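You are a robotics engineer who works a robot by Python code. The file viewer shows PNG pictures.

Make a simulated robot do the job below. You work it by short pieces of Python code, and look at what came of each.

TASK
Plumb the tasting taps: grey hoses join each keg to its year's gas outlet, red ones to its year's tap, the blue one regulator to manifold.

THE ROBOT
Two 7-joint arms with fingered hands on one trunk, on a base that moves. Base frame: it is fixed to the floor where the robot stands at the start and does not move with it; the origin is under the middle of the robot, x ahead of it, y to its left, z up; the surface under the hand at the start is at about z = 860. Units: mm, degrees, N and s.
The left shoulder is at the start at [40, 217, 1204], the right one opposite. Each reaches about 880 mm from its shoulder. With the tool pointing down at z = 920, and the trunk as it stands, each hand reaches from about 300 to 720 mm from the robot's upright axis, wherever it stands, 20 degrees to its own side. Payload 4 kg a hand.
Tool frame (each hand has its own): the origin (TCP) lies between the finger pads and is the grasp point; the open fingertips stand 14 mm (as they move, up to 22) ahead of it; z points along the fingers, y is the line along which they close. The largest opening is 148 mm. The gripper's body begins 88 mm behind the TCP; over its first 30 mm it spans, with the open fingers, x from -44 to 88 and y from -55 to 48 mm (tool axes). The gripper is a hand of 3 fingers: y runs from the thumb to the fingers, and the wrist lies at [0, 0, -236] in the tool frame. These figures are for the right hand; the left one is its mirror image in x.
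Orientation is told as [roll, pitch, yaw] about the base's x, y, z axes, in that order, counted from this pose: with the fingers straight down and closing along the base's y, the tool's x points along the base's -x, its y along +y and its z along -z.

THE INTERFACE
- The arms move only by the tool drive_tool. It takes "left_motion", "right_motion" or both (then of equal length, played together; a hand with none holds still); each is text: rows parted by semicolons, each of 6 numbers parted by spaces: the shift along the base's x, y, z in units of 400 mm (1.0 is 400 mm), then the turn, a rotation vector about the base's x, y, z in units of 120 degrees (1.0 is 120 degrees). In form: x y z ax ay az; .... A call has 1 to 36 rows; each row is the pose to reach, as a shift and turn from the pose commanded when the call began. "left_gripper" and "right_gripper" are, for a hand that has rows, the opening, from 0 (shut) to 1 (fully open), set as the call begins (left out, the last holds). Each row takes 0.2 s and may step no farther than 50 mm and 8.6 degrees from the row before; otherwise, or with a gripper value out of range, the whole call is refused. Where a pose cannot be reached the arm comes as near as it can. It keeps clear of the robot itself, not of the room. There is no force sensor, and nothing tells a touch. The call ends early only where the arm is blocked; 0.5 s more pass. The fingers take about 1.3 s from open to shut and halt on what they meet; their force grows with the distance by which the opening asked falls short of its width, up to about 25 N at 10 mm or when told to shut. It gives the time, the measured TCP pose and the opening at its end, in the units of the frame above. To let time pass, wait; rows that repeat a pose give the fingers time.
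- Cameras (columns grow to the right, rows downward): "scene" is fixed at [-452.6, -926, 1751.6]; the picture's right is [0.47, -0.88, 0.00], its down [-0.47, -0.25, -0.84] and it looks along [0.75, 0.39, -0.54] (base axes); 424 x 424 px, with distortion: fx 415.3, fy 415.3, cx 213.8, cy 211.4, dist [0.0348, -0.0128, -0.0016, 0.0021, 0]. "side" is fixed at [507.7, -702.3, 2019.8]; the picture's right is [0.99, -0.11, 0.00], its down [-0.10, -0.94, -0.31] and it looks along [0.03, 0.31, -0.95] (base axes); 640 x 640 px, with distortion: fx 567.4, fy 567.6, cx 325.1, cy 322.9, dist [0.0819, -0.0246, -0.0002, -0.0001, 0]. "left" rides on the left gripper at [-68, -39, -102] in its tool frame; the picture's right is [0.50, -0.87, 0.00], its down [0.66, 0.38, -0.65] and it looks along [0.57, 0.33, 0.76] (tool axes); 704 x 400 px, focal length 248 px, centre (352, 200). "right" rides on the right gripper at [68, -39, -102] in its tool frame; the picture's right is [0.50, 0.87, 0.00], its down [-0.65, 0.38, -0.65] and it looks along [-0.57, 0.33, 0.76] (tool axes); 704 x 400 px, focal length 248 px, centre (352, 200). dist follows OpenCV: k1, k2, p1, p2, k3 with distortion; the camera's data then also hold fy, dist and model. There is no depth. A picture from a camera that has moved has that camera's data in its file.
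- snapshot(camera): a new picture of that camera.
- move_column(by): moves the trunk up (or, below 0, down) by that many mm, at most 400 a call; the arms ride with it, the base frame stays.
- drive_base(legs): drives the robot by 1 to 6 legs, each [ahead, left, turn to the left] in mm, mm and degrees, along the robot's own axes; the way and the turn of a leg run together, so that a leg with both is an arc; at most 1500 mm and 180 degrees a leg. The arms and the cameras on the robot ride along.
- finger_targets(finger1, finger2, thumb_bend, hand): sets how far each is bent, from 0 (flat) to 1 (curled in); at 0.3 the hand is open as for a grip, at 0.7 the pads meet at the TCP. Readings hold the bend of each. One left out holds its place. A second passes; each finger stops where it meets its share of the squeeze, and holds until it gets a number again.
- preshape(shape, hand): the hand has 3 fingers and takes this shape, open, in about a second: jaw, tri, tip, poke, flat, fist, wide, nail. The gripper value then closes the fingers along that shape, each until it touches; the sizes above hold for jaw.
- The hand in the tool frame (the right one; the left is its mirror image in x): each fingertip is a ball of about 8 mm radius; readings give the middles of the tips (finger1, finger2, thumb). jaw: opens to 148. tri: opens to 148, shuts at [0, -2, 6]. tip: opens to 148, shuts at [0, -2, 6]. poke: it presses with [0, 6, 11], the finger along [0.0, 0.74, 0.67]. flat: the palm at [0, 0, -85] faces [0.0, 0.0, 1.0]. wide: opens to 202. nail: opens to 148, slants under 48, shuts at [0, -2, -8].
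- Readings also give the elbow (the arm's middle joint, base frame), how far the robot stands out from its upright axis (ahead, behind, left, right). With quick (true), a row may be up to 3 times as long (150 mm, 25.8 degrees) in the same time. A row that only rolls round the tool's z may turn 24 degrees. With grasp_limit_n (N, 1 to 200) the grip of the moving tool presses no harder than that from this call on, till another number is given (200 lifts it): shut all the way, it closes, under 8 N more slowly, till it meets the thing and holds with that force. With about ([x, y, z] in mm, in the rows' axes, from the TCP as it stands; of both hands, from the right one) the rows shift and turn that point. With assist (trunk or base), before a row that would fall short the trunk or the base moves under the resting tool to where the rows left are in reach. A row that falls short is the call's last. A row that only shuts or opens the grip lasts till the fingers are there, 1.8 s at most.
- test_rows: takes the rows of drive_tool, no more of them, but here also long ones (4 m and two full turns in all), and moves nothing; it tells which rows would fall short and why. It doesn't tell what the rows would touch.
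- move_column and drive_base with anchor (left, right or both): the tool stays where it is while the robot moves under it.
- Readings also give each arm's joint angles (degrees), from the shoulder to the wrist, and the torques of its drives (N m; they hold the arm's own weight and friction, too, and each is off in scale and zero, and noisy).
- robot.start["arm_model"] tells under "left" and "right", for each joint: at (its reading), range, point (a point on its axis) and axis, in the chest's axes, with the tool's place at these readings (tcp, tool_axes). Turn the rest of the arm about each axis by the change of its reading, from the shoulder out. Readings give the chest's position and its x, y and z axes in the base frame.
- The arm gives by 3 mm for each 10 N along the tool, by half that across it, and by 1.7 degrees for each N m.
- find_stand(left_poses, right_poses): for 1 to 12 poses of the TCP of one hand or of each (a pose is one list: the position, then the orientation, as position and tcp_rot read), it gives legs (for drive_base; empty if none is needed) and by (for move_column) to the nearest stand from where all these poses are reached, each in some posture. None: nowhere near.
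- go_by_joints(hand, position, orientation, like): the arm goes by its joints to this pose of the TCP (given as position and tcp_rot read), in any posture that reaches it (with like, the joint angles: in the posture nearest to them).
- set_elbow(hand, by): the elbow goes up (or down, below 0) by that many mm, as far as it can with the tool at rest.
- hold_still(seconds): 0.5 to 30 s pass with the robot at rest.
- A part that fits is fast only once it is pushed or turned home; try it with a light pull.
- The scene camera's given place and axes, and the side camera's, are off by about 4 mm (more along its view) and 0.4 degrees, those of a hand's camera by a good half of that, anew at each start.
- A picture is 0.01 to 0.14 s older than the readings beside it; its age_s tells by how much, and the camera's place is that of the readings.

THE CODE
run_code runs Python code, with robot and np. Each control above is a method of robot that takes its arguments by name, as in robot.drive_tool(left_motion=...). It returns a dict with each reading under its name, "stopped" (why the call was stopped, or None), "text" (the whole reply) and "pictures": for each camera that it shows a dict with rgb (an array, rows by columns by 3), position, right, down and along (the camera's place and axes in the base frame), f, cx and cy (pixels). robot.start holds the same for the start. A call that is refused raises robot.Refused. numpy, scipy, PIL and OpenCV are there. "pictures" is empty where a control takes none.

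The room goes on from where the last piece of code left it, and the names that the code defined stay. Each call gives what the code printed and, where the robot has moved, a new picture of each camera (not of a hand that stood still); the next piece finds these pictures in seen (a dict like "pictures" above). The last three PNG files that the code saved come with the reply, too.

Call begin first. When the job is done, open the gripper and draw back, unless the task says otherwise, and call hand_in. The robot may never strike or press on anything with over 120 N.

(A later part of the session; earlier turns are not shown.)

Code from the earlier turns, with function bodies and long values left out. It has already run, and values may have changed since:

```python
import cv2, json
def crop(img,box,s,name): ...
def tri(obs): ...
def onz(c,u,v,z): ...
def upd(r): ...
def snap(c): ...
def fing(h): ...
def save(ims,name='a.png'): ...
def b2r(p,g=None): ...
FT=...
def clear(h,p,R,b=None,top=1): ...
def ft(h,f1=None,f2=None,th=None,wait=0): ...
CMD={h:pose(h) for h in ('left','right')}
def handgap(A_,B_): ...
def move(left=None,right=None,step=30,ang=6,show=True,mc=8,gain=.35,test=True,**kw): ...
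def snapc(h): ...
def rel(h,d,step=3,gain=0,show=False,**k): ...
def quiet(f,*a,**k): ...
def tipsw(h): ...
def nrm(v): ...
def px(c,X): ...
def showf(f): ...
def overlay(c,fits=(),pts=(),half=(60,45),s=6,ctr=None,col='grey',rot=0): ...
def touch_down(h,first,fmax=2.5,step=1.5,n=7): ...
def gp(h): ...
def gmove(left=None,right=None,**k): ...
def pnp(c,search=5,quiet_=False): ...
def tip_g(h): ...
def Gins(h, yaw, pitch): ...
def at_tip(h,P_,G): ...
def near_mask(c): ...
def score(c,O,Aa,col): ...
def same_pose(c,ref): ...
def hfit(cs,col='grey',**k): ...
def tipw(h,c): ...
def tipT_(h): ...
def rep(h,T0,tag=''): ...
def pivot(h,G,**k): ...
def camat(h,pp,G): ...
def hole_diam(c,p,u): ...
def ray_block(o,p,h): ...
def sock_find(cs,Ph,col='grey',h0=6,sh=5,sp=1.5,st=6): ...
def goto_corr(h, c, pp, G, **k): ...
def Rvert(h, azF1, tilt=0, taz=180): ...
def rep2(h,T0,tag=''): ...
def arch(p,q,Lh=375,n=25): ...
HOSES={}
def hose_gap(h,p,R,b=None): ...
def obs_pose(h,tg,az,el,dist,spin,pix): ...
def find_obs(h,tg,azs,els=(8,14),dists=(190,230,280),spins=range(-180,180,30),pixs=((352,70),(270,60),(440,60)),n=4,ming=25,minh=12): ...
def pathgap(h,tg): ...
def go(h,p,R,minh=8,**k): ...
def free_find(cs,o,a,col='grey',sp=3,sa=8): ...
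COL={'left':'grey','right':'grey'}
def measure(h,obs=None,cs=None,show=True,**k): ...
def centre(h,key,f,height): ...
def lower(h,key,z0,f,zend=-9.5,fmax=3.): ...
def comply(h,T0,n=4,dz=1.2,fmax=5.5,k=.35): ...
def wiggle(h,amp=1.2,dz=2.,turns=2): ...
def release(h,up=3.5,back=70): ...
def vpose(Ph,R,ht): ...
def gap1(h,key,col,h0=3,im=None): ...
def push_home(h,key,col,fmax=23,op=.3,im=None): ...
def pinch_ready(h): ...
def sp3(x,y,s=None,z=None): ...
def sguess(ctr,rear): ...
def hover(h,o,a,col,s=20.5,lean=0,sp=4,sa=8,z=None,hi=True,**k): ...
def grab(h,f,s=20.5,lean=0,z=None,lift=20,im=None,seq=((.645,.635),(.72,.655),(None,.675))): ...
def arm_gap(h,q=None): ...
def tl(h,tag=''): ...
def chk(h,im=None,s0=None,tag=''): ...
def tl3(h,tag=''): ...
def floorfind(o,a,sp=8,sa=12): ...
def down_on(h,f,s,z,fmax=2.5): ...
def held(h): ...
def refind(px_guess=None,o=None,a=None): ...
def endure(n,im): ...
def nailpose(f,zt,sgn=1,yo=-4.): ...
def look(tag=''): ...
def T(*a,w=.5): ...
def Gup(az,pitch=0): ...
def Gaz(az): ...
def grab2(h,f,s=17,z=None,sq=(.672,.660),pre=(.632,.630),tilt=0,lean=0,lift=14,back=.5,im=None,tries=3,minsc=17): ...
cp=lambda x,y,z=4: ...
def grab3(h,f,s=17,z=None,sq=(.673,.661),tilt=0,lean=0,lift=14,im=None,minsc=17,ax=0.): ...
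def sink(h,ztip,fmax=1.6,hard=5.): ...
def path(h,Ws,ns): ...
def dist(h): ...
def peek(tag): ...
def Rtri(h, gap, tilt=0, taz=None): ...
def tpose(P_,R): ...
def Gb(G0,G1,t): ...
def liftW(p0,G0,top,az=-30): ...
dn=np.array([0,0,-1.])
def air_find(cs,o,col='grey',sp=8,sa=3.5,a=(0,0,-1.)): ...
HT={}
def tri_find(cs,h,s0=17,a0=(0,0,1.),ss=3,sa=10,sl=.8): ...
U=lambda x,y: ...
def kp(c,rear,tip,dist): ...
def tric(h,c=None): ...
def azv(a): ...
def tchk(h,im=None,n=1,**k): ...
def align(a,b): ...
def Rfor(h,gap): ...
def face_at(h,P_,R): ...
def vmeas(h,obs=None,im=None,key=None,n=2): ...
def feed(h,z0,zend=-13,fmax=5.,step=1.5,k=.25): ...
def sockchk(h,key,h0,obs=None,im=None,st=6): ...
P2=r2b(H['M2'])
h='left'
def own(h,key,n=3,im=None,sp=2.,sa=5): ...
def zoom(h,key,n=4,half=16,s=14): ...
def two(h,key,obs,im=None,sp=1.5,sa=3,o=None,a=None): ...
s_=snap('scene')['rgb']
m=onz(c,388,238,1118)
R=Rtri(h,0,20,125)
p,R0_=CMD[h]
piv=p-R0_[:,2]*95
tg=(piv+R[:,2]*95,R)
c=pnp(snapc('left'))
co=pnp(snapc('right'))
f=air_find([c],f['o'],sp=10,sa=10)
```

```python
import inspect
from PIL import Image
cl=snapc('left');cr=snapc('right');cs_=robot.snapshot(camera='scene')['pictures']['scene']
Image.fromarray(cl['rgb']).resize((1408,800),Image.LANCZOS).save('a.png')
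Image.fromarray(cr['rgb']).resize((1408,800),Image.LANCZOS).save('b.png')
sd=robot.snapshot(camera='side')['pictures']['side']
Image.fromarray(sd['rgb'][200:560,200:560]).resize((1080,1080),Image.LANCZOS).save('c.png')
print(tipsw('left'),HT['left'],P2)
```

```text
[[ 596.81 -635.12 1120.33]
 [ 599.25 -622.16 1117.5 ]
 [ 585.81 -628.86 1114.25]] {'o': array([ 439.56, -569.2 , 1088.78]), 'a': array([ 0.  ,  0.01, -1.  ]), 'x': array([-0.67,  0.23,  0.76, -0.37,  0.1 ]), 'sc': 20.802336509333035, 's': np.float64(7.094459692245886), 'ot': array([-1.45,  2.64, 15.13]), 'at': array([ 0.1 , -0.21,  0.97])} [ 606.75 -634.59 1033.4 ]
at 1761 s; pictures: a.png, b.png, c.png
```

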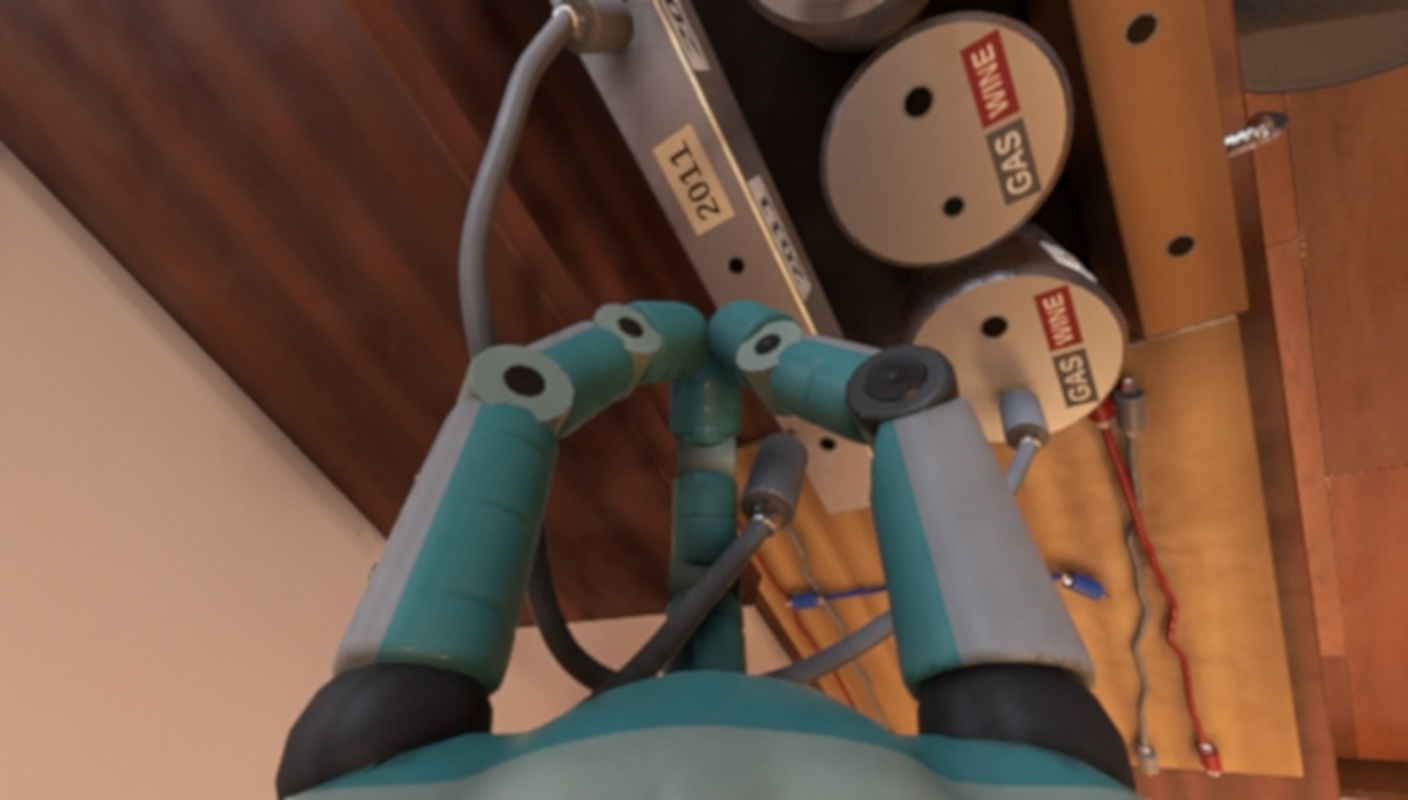

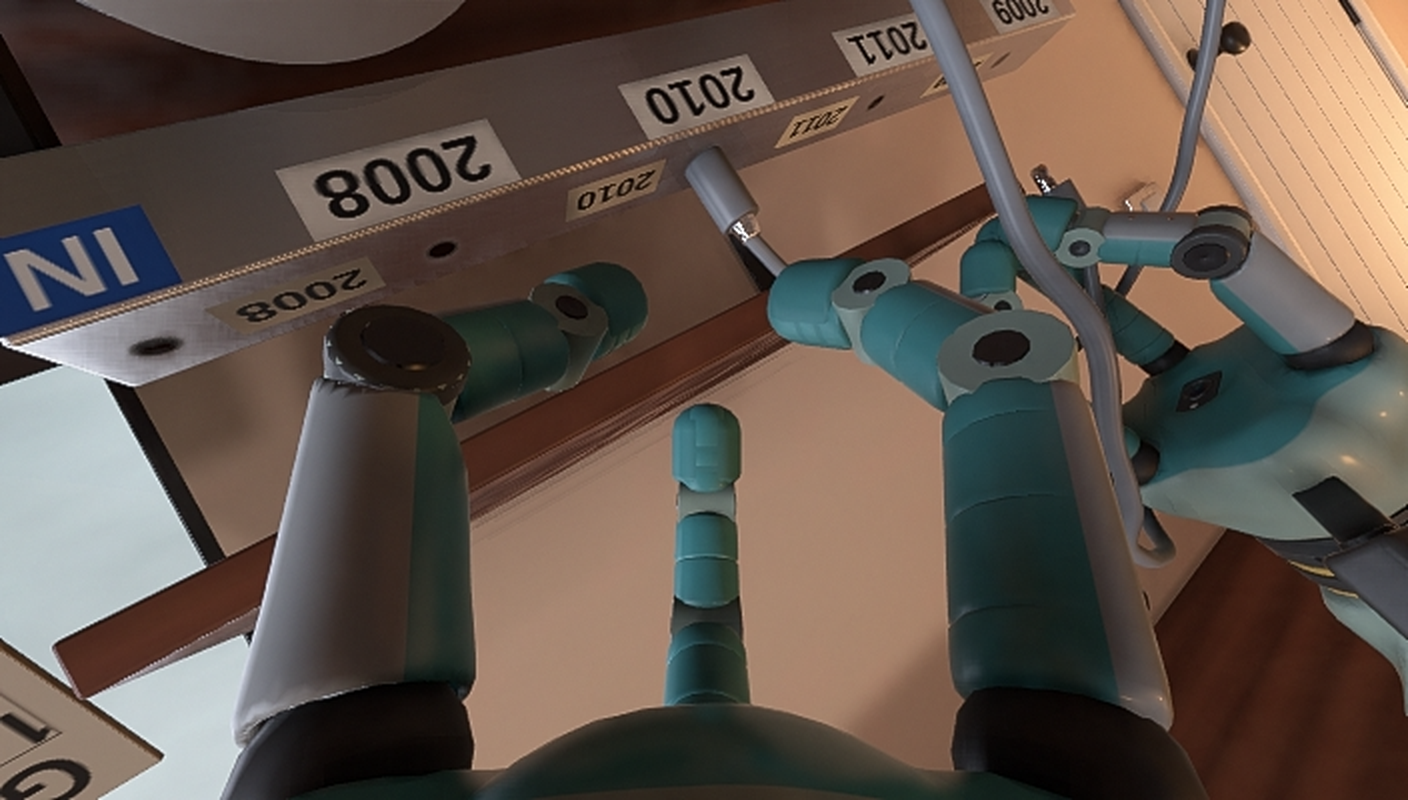

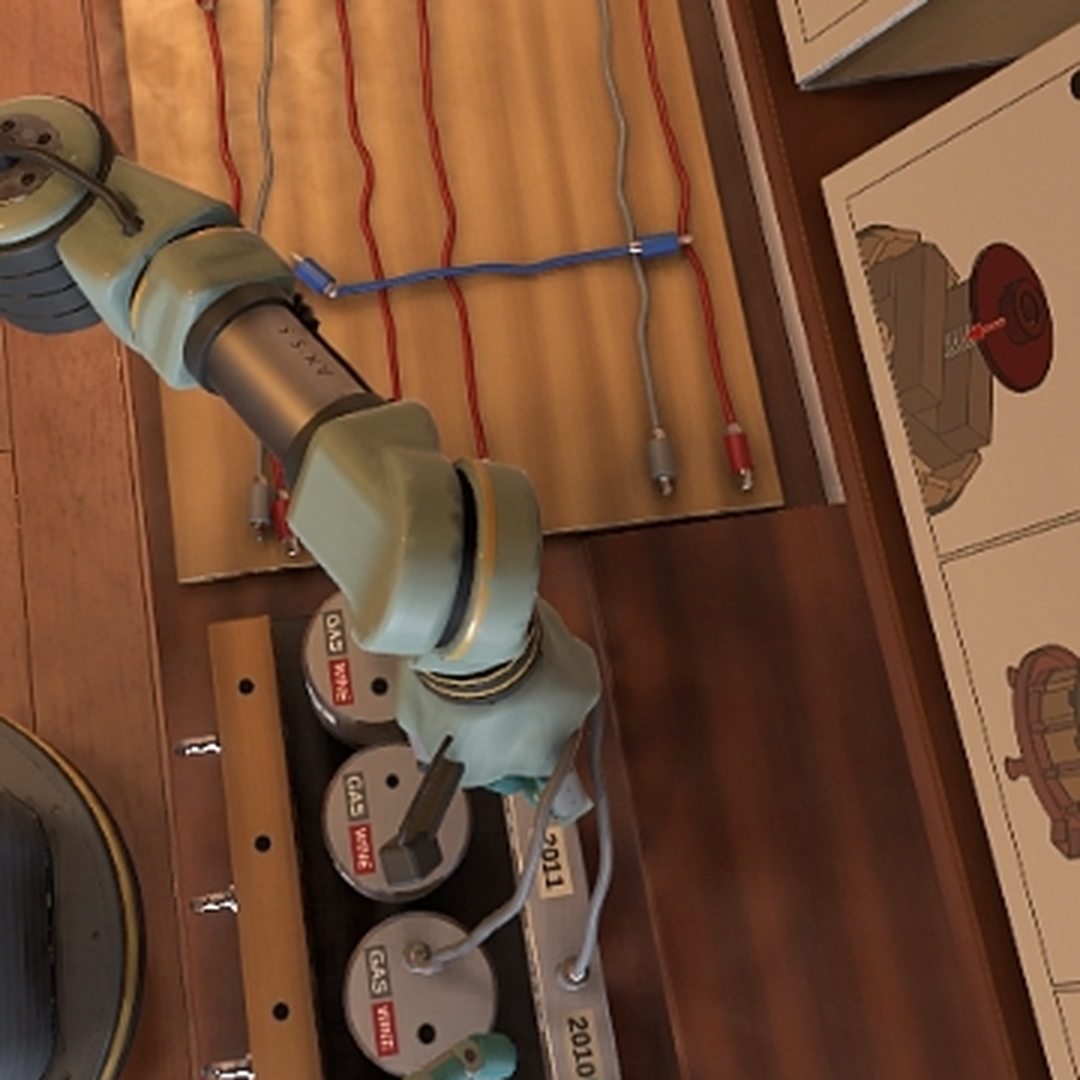

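```python
COL['left']='grey'
cL=pnp(snapc('left'));cR=pnp(snapc('right'))
pa=tri([cL,cR],[(766/2,518/2),(1073/2,240/2)]) if False else None
im=[]
c,f,e=two('left','M2','right',im,o=np.array([592,-585,1105.]),a=np.array([0,0,-1.]),sp=5,sa=8)
print(f['o'])
save(im)
```

```text
pnp {'T1': 0.0, 'W1': 0.0, 'T2': 0.0, 'G2': 0.0, 'W2': 0.1, 'M2': 0.1} shift [ 0.65 -0.4   0.19]
pnp {'M1': 0.1, 'M2': 0.1, 'M4': 0.1, 'M5': 0.1} shift [ 0.26 -0.87  0.46]
   M2 tip [-14.1  50.3  58. ] a [-0.06 -0.01 -1.  ] sc 26 s 11.7 lat [ 42.3   1.  -12. ] holes 6 4 [[-7, 2, 5], [6, 5, 4], [0, -9, 7]]
[ 593.27 -584.24 1104.35]
at 1761 s; pictures: a.png
```

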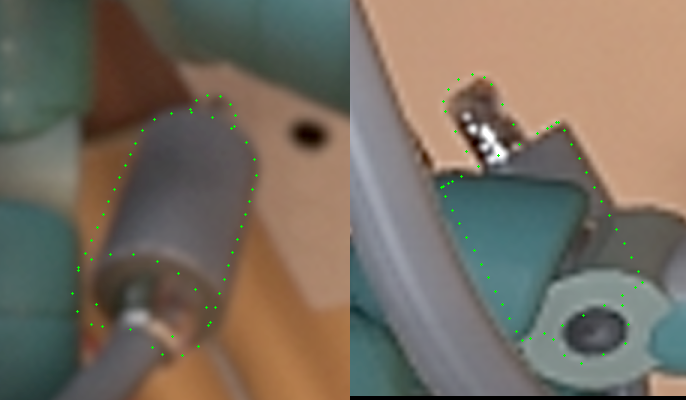

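```python
h='left';p,R=CMD[h]
for d in ([14,-50,-20],[14,-50,-45],[14,-50,-58],[14,-50,-66],[14,-50,-70]):
    print(d,clear(h,p+d,R,top=3),round(hose_gap(h,p+d,R)),round(handgap((p+d,R),CMD['right'])))
print(HOSES.keys(), HOSES['A'][::4].round())
```

```text
[14, -50, -20] [(23.4, 'shelf', 'f2_1'), (41.2, 'plugM3', 'f1_2'), (53.6, 'man', 'f3_2')] -12 69
[14, -50, -45] [(17.4, 'shelf', 'f2_1'), (27.8, 'plugM3', 'f1_2'), (28.6, 'man', 'f3_2')] -18 50
[14, -50, -58] [(14.9, 'shelf', 'f2_0'), (15.6, 'man', 'f3_2'), (21.4, 'plugM3', 'f1_1')] -19 41
[14, -50, -66] [(7.6, 'man', 'f3_2'), (14.8, 'shelf', 'f2_0'), (19.0, 'plugM3', 'f1_1')] -22 36
[14, -50, -70] [(3.6, 'man', 'f3_2'), (14.8, 'shelf', 'f2_0'), (18.4, 'plugM3', 'f1_1')] -25 34
dict_keys(['A', 'B']) [[ 522. -522. 1042.]
 [ 529. -537. 1113.]
 [ 545. -576. 1160.]
 [ 566. -626. 1181.]
 [ 587. -676. 1175.]
 [ 603. -714. 1139.]
 [ 610. -730. 1072.]]
at 1761 s; pictures: none, as the robot has not moved
```

```python
h='left'
rel(h,[13,-49,-42],step=4);upd(robot.hold_still(seconds=1.5))
im=[];c,f,e=two('left','M2','right',im,sp=4,sa=6)
cr=snapc('right');im.append(cv2.resize(cr['rgb'][0:200,330:620],None,fx=2,fy=2,interpolation=cv2.INTER_CUBIC))
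save(im)
```

```text
M2 tip [ 0.4  1.1 17. ] a [ 0.05  0.05 -1.  ] sc 21 s 12.1 lat [ 41.   -0.9 -14.5] holes 4 4 [[-7, 2, 5], [6, 5, 4], [0, -9, 7]]
at 1767 s; pictures: scene, left, side, a.png
```

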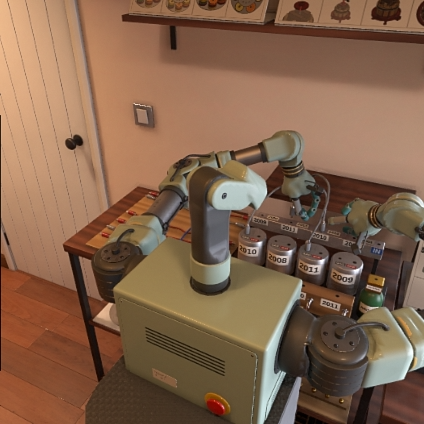

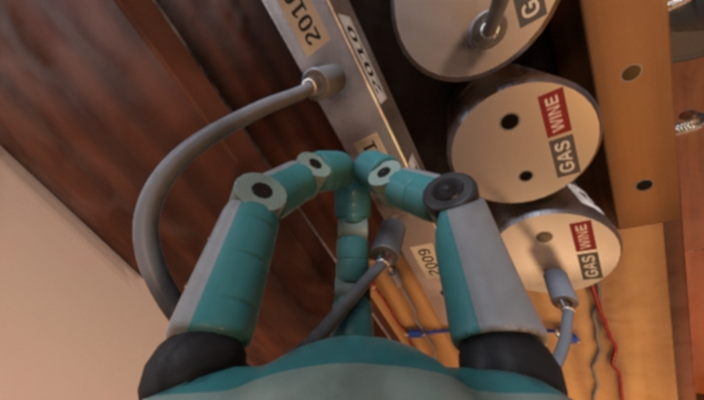

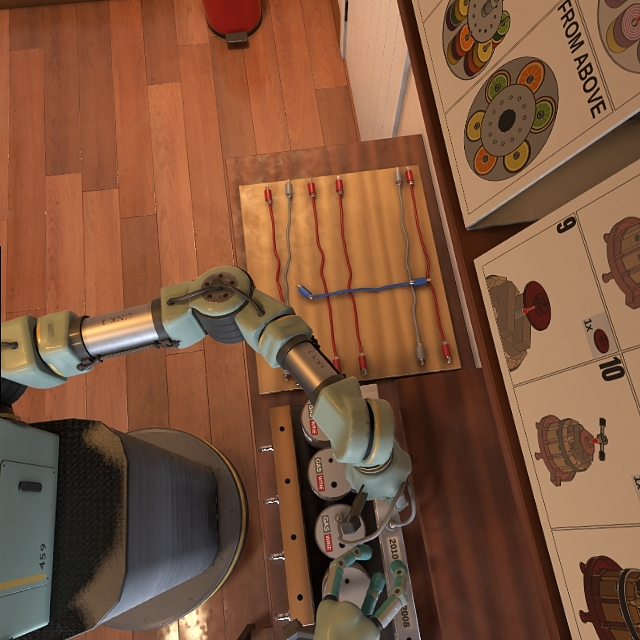

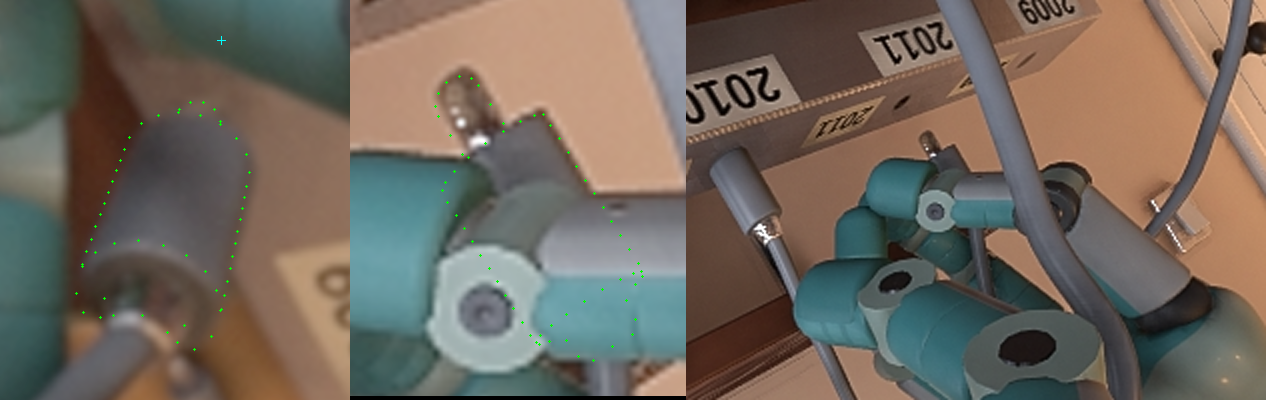

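```python
h='left'
rel(h,[-.4,-1.1,-13],step=2);upd(robot.hold_still(seconds=1.5))
im=[]
for i in range(3):
    c,f,e=two('left','M2','right',im if i==2 else None,sp=2,sa=4);upd(robot.hold_still(seconds=.5))
im.append(zoom('right','M2',half=20,s=10))
save(im)
```

```text
M2 tip [-1.7 -0.3  3.5] a [ 0.01  0.01 -1.  ] sc 22 s 11.7 lat [ 41.8  -1.5 -13.4] holes 4 4 [[-7, 2, 5], [6, 5, 4], [0, -9, 7]]
   M2 tip [-0.9  0.9  3.1] a [ 0.02  0.02 -1.  ] sc 22 s 12.8 lat [ 42.4  -0.8 -14. ] holes 4 4 [[-7, 2, 5], [6, 5, 4], [0, -9, 7]]
   M2 tip [-1.   0.6  3.2] a [ 0.03  0.02 -1.  ] sc 23 s 12.6 lat [ 42.1  -0.9 -13.9] holes 4 4 [[-7, 2, 5], [6, 5, 4], [0, -9, 7]]
at 1773 s; pictures: scene, left, side, a.png
```

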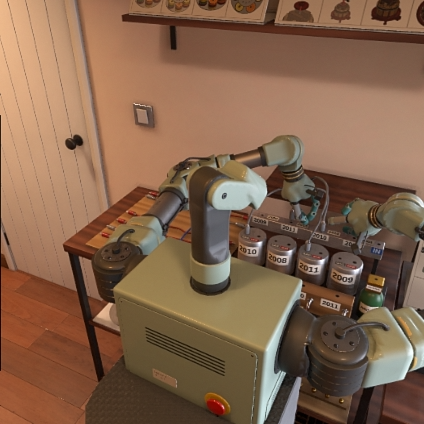

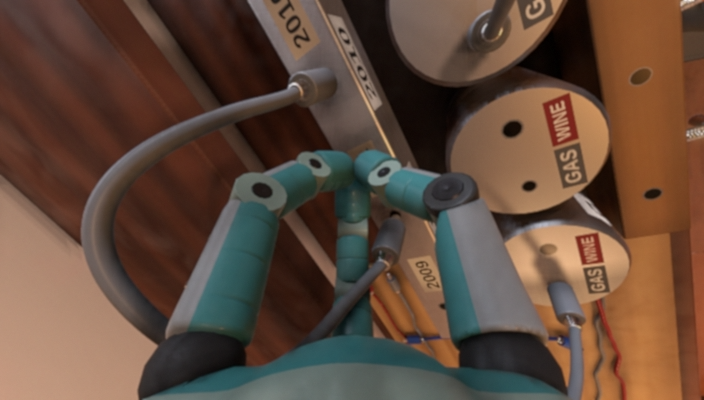

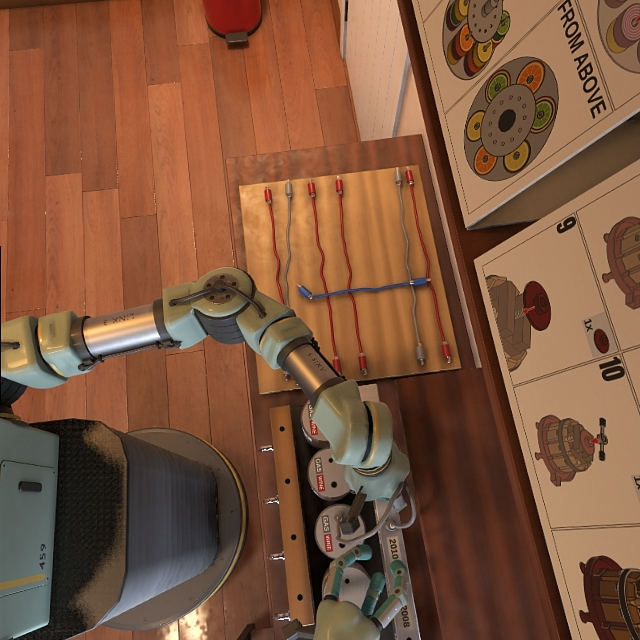

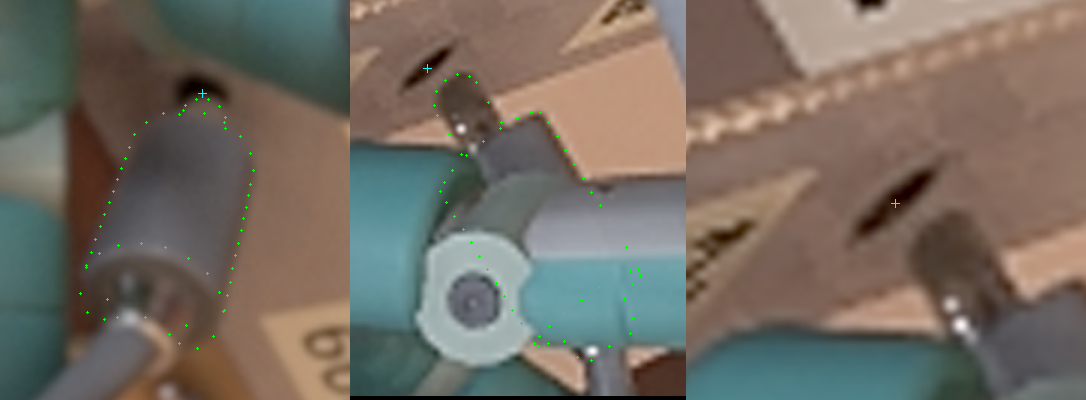

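```python
h='left'
rel(h,[1.1,-.5,-1],step=1);upd(robot.hold_still(seconds=.7))
rel(h,[0,0,-5],step=1)
im=[];c,f,e=two('left','M2','right',im,sp=2,sa=5)
im.append(zoom('right','M2',half=20,s=10))
save(im)
```

```text
M2 tip [ 1.7  0.6 -2.5] a [ 0.06 -0.01 -1.  ] sc 21 s 11.2 lat [ 43.3  -0.9 -12.8] holes 4 4 [[-7, 2, 5], [6, 5, 4], [0, -9, 7]]
at 1778 s; pictures: scene, left, side, a.png
```

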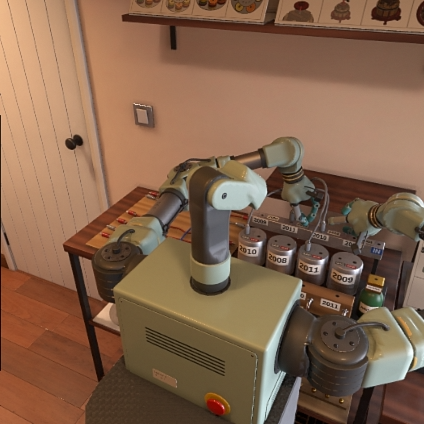

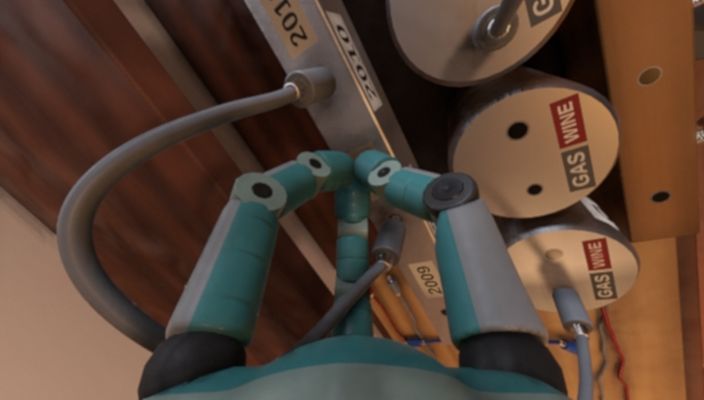

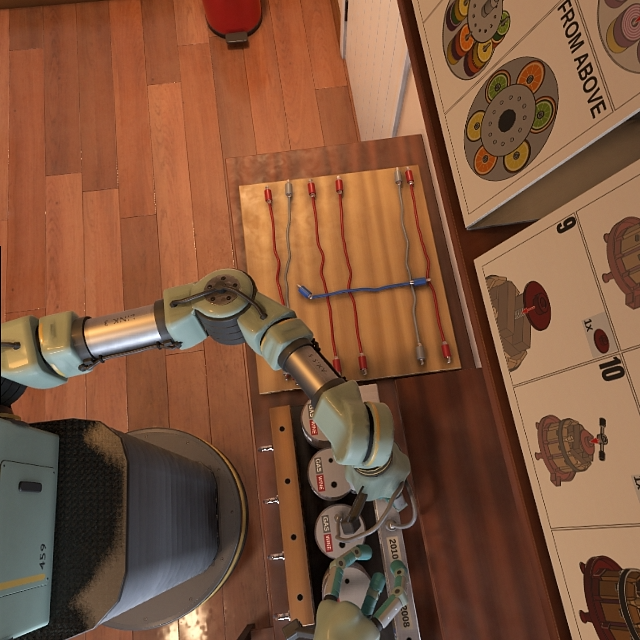

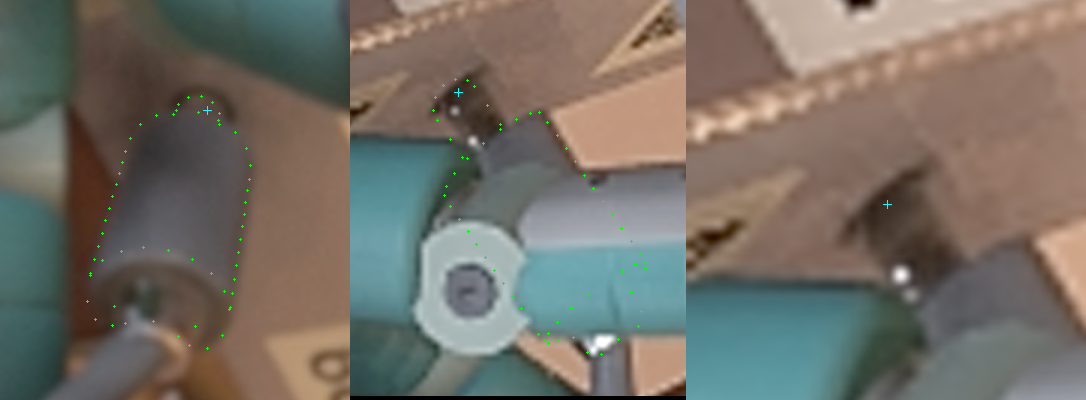

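```python
h='left'
rel(h,[0,0,-7],step=1);print(clear(h,*CMD[h],top=2))
im=[];c,f=sockchk('left','M2',4,'right',im)
im.append(zoom('right','M2',half=20,s=10))
save(im)
```

```text
[(5.6, 'man', 'f3_2'), (15.2, 'shelf', 'f2_0')]
   M2 gap 9.0 a [ 0.11 -0.15 -0.98] sc 18 grip centre [  1.7 -45.4  15.7] [[-7, 2, 5], [6, 5, 4], [0, -9, 7]]
at 1780 s; pictures: scene, left, side, a.png
```

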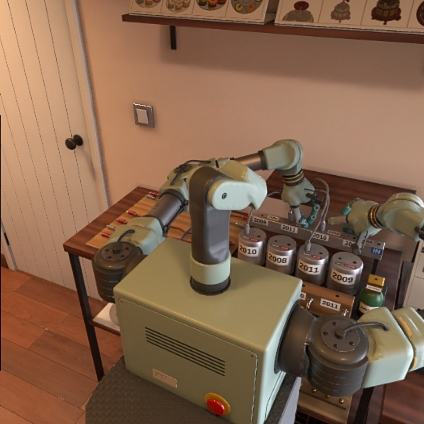

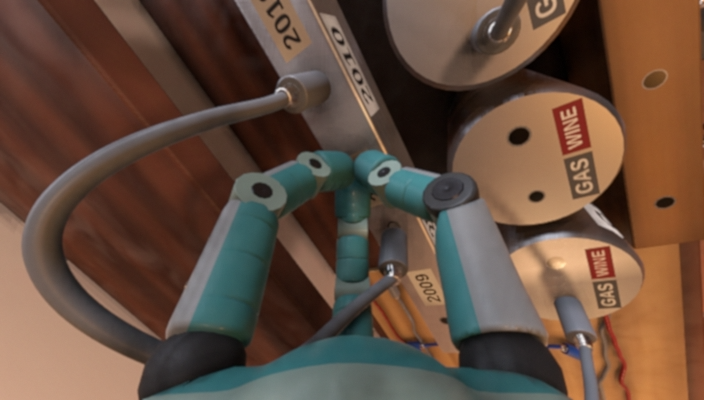

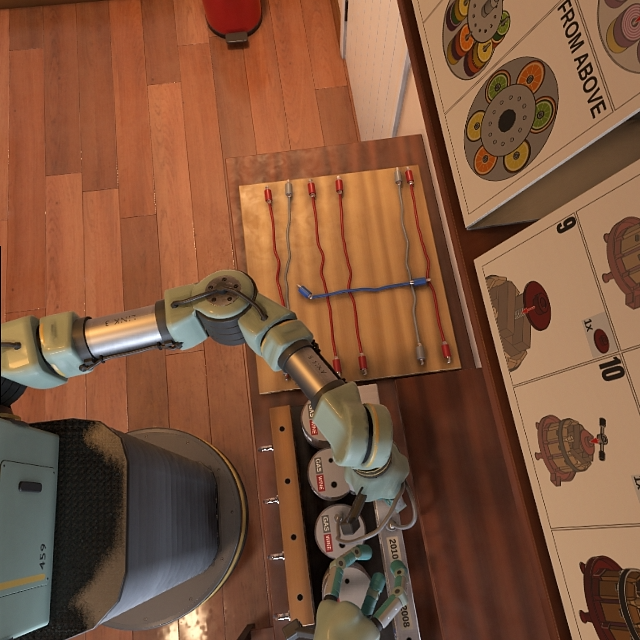

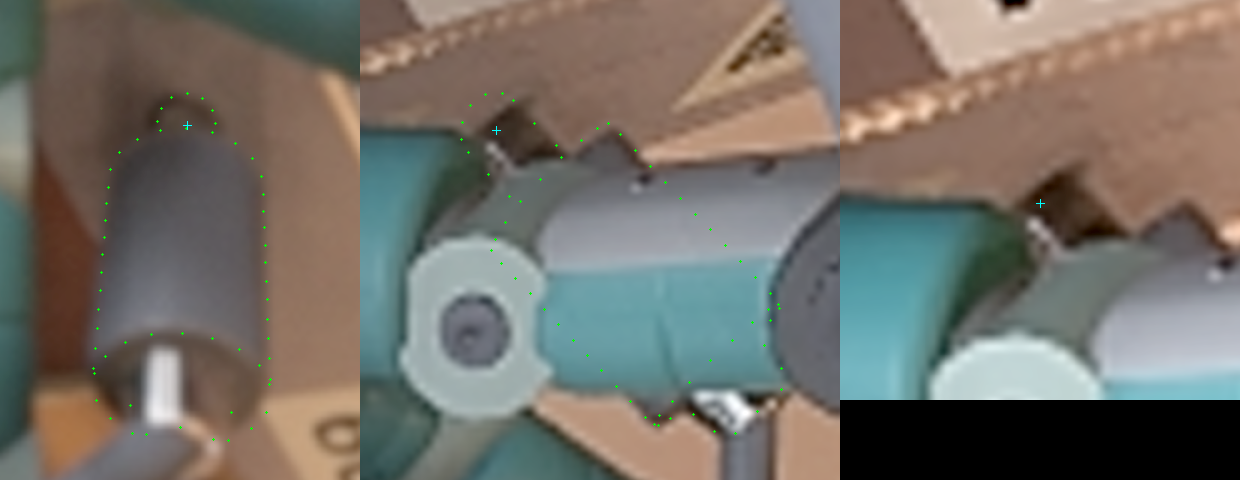

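```python
h='left'
for k in range(3):
    c,f=sockchk('left','M2',7,'right',None,st=9)
    d=np.clip(f['a'][:2]*30,-3,3);rel(h,[d[0],d[1],0],step=1)
im=[];c,f=sockchk('left','M2',6,'right',im,st=9)
im.append(zoom('right','M2',half=20,s=10))
save(im)
```

```text
M2 gap 9.0 a [ 0.11 -0.14 -0.98] sc 19 grip centre [  1.8 -45.5  15.5] [[-7, 2, 5], [6, 5, 4], [0, -9, 7]]
   M2 gap 9.4 a [ 0.03 -0.09 -1.  ] sc 18 grip centre [  5.2 -48.3  16.1] [[-7, 2, 5], [6, 5, 4], [0, -9, 7]]
   M2 gap 9.5 a [ 0.03 -0.04 -1.  ] sc 18 grip centre [  5.3 -51.1  15.4] [[-7, 2, 5], [6, 5, 4], [0, -9, 7]]
   M2 gap 10.5 a [ 0.06  0.05 -1.  ] sc 18 grip centre [  6.2 -52.7  15.1] [[-7, 2, 5], [6, 5, 4], [0, -9, 7]]
at 1783 s; pictures: scene, left, side, a.png
```

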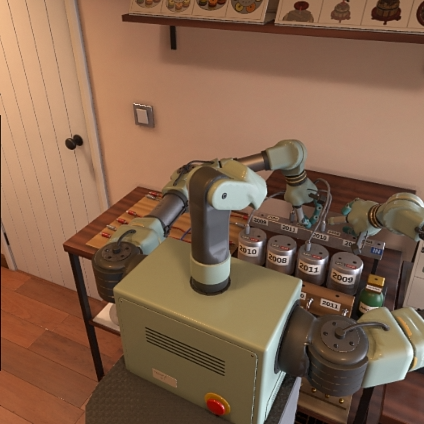

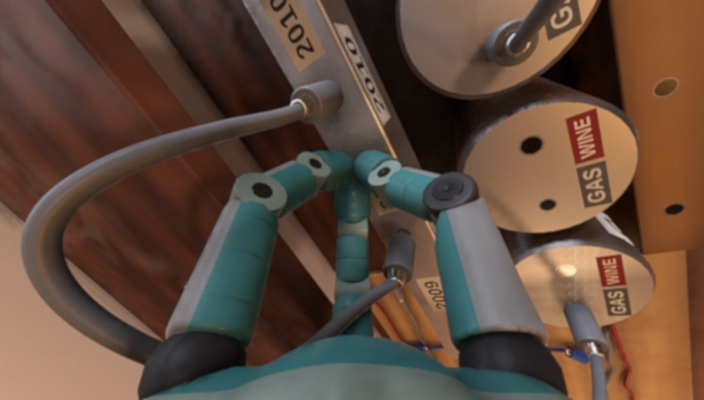

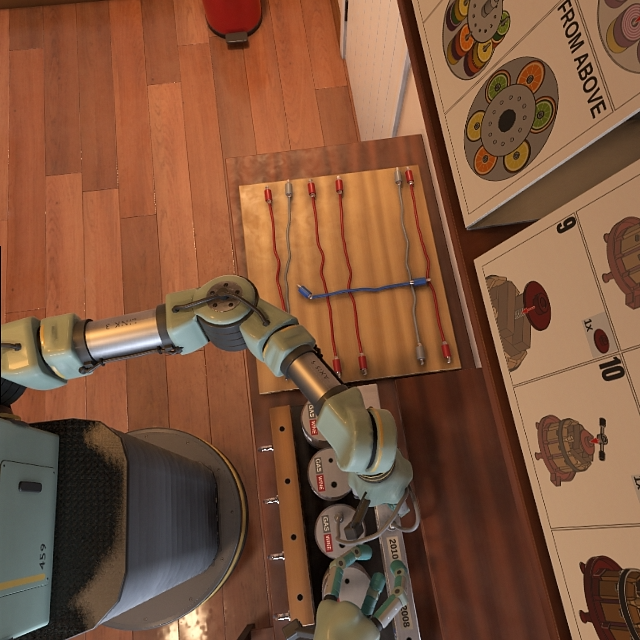

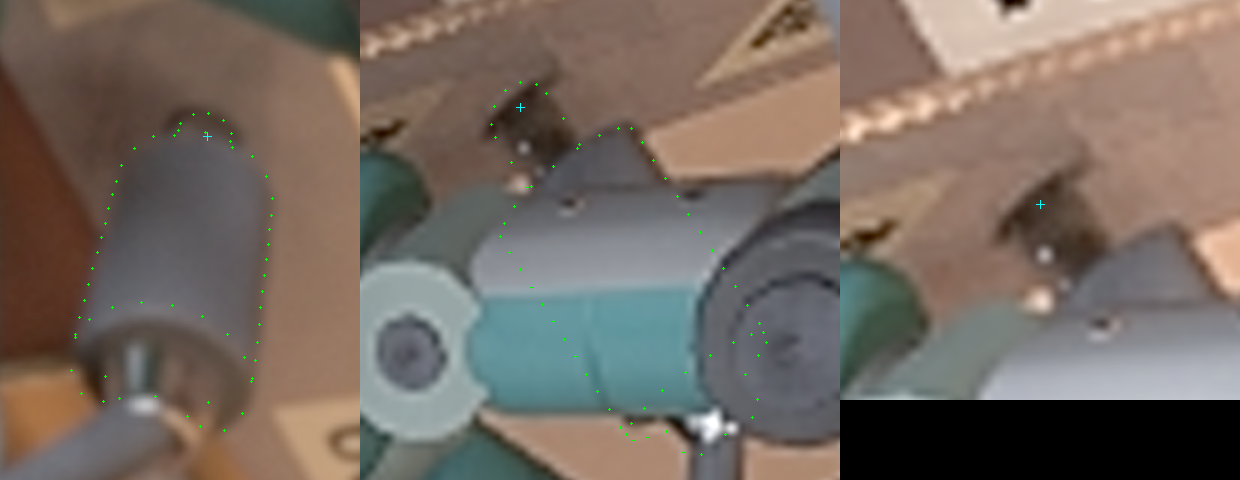

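```python
h='left'
for k in range(4):
    c,f=sockchk('left','M2',8,'right',None,st=9)
    d=np.clip(f['a'][:2]*20,-2,2)
    dz=-min(1.5,max(0,clear(h,*CMD[h])[0]-1.0))
    rel(h,[d[0],d[1],dz],step=1)
im=[];c,f=sockchk('left','M2',7,'right',im,st=9)
im.append(zoom('right','M2',half=20,s=10));print(clear(h,*CMD[h],top=2))
save(im)
```

```text
M2 gap 10.5 a [ 0.06  0.05 -1.  ] sc 19 grip centre [  6.2 -52.7  15.1] [[-7, 2, 5], [6, 5, 4], [0, -9, 7]]
   M2 gap 9.6 a [ 0.02 -0.04 -1.  ] sc 19 grip centre [  7.4 -51.8  14. ] [[-7, 2, 5], [6, 5, 4], [0, -9, 7]]
   M2 gap 10.5 a [ 0.03  0.02 -1.  ] sc 18 grip centre [  8.9 -53.1  13.9] [[-7, 4, 5], [6, 5, 4], [0, -8, 6]]
   M2 gap 10.1 a [ 0.01  0.02 -1.  ] sc 18 grip centre [  9.4 -52.8  13.6] [[-7, 4, 5], [7, 4, 6], [0, -8, 6]]
   M2 gap 9.1 a [-0.02 -0.06 -1.  ] sc 19 grip centre [ 10.1 -53.2  13.3] [[-7, 4, 5], [7, 4, 5], [0, -8, 6]]
[(1.0, 'man', 'f3_2'), (8.2, 'shelf', 'f2_0')]
at 1786 s; pictures: scene, side, a.png
```

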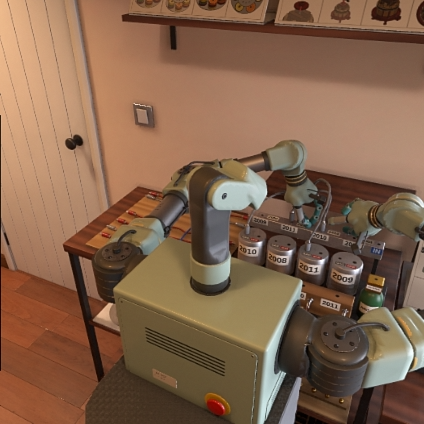

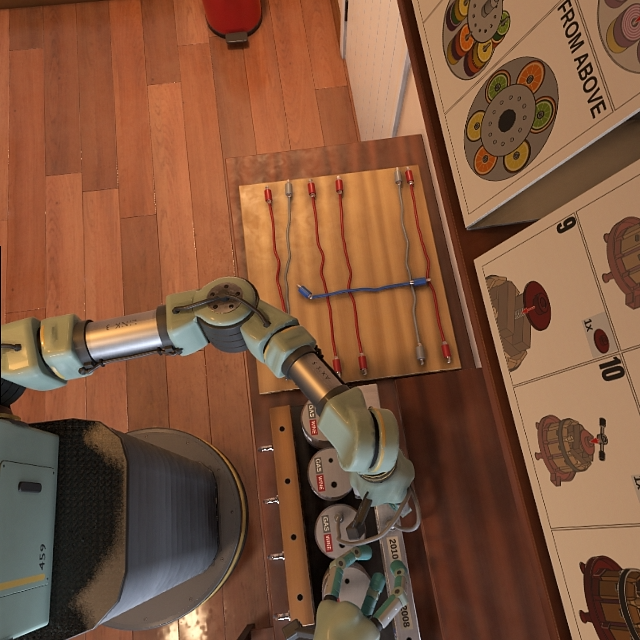

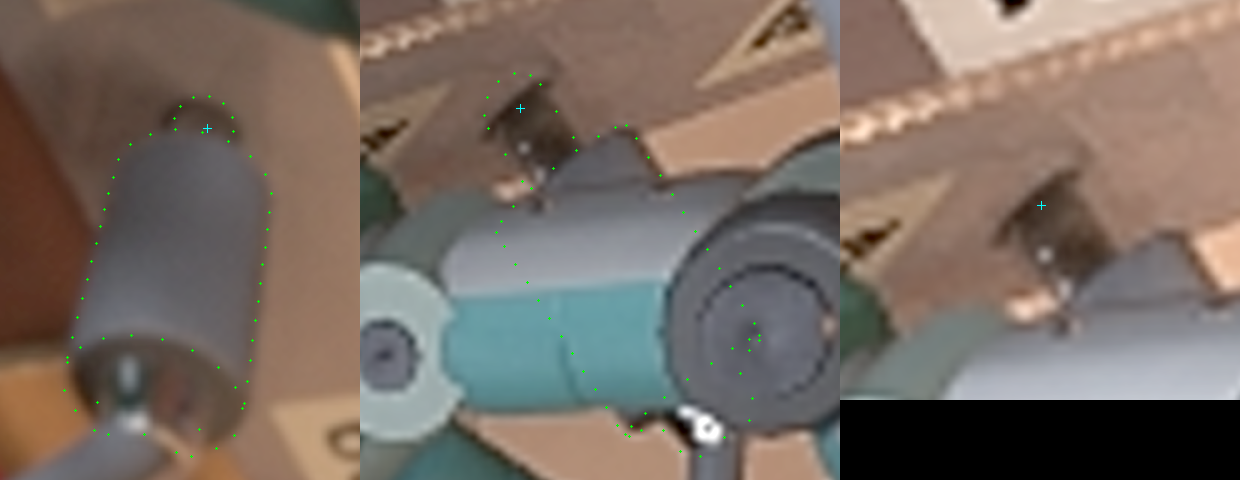

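```python
rel('left',[-1,1.5,2.5],step=1)
print(FT)
```

```text
[[  0.    79.   -56.   105.   -32.   115.   -16.  ]
 [  0.3   68.6  -48.5   81.   -15.    82.     6.  ]
 [  0.52  64.   -45.7   57.   -11.7   41.     5.5 ]
 [  0.63  52.   -41.    36.4   -9.3   20.     5.5 ]
 [  0.7   42.   -40.    25.5   -8.4    8.     6.  ]
 [  0.8   37.4  -41.     7.7  -18.4   -9.    -6.  ]
 [  1.    26.6  -42.8   -7.9  -29.5  -27.   -40.  ]]
at 1788 s; pictures: scene, side
```

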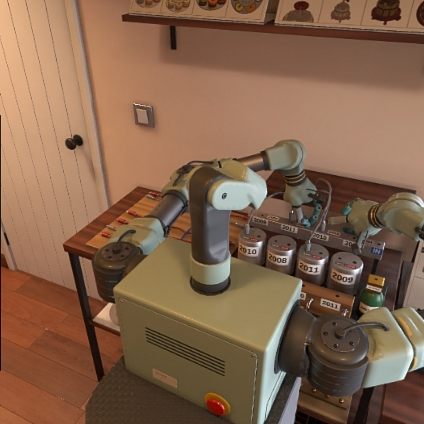

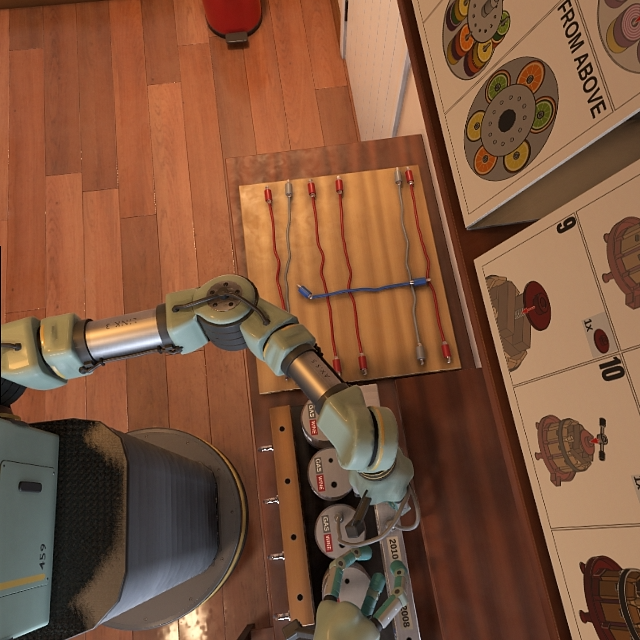

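```python
h='left'
rel(h,[-5,5,8],step=2);rel(h,[-40,20,45],step=6)
def rot_about(h,R,pt,**k):
    p0,R0_=CMD[h];c_=p0+R0_@np.array(pt,float);return move(**{h:(c_-R@np.array(pt,float),R)},show=False,**k)
rot_about(h,Rtri(h,2,0),[0,0,-80],step=6,ang=2.5);upd(robot.hold_still(seconds=1))
cl=snapc('left');cr=snapc('right')
save([cv2.resize(cl['rgb'][100:400,200:520],None,fx=2.4,fy=2.4,interpolation=cv2.INTER_CUBIC),cv2.resize(cr['rgb'][0:300,400:704],None,fx=2.4,fy=2.4,interpolation=cv2.INTER_CUBIC)])
print(tipsw(h))
```

```text
[[ 557.94 -641.86 1095.71]
 [ 557.37 -627.67 1095.61]
 [ 545.31 -634.98 1094.29]]
at 1796 s; pictures: scene, left, side, a.png
```

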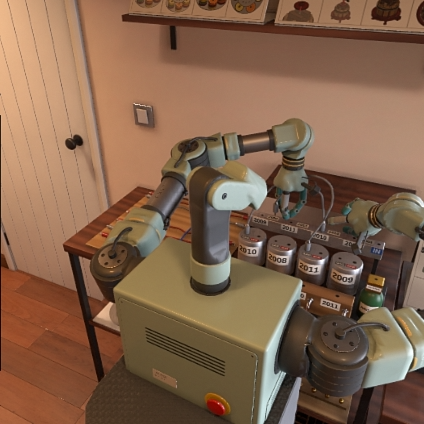

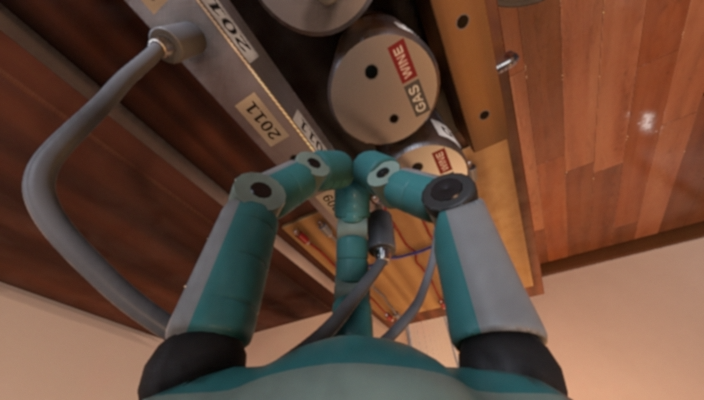

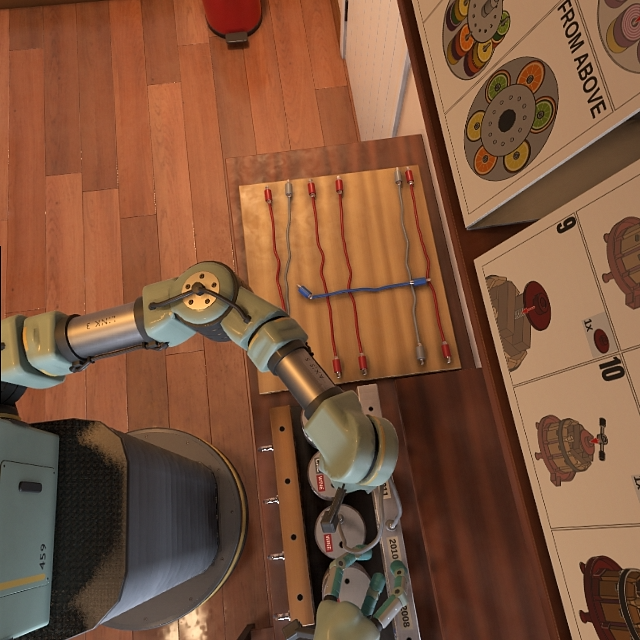

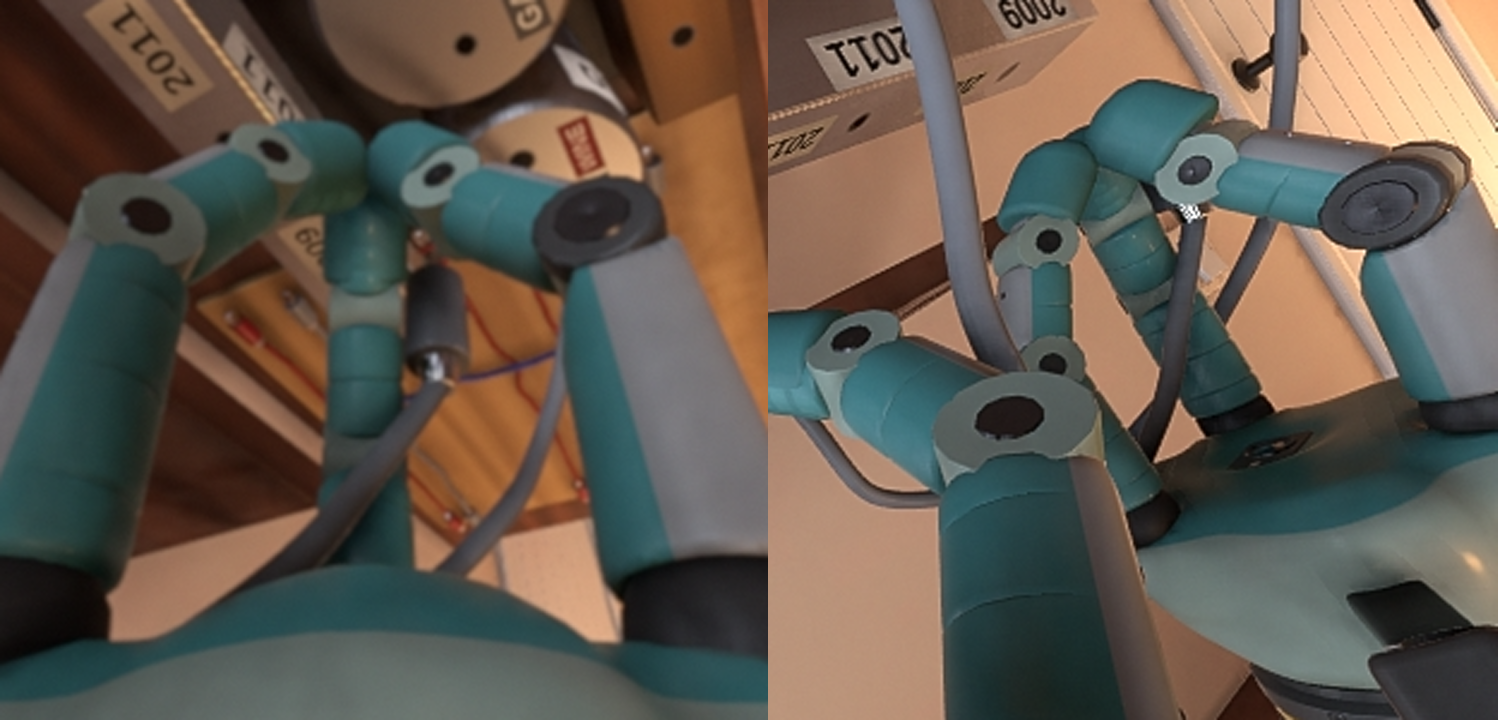

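```python
h='left'
def lookL(im=None,sp=6,sa=6,h='left',n=2):
    cs=[snapc(h) for i in range(n)];c=cs[-1]
    f=air_find(cs,c['tp']+c['tR']@HT[h]['ot'],COL[h],sp=sp,sa=sa);HT[h].update(ot=c['tR'].T@(f['o']-c['tp']),at=c['tR'].T@f['a'])
    print('ot',HT[h]['ot'].round(1),'at',HT[h]['at'].round(2),'a',f['a'].round(2),'sc %.0f'%f['sc'],'world',f['o'].round(1),'ctr',tric(h,c).round(1))
    if im is not None: im.append(overlay(c,[f],half=(60,70),s=4,col=COL[h]))
    return c,f
im=[];HT[h]['ot']=np.array([36,0,14.]);c,f=lookL(im,sp=8)
ft(h,.66,.64,.64,wait=.5);c,f=lookL(im)
ft(h,.6,.57,.57,wait=1);c,f=lookL(im)
save(im)
```

```text
ot [46.6  4.9 16.1] at [-0.03 -0.03  1.  ] a [-0.02 -0.04 -1.  ] sc 31 world [ 557.3 -588.7 1084.4] ctr [-0.  -0.2  5.6]
ot [54.3  9.7 12.7] at [-0.01 -0.01  1.  ] a [-0.01 -0.01 -1.  ] sc 27 world [ 561.6 -580.7 1087.5] ctr [ 1.4 -0.4  6.1]
ot [55.6 10.4 29.2] at [-0.1  -0.07  0.99] a [-0.07 -0.1  -0.99] sc 26 world [ 562.5 -579.1 1070.6] ctr [ 4.2 -3.   5.9]
at 1805 s; pictures: scene, left, side, a.png
```

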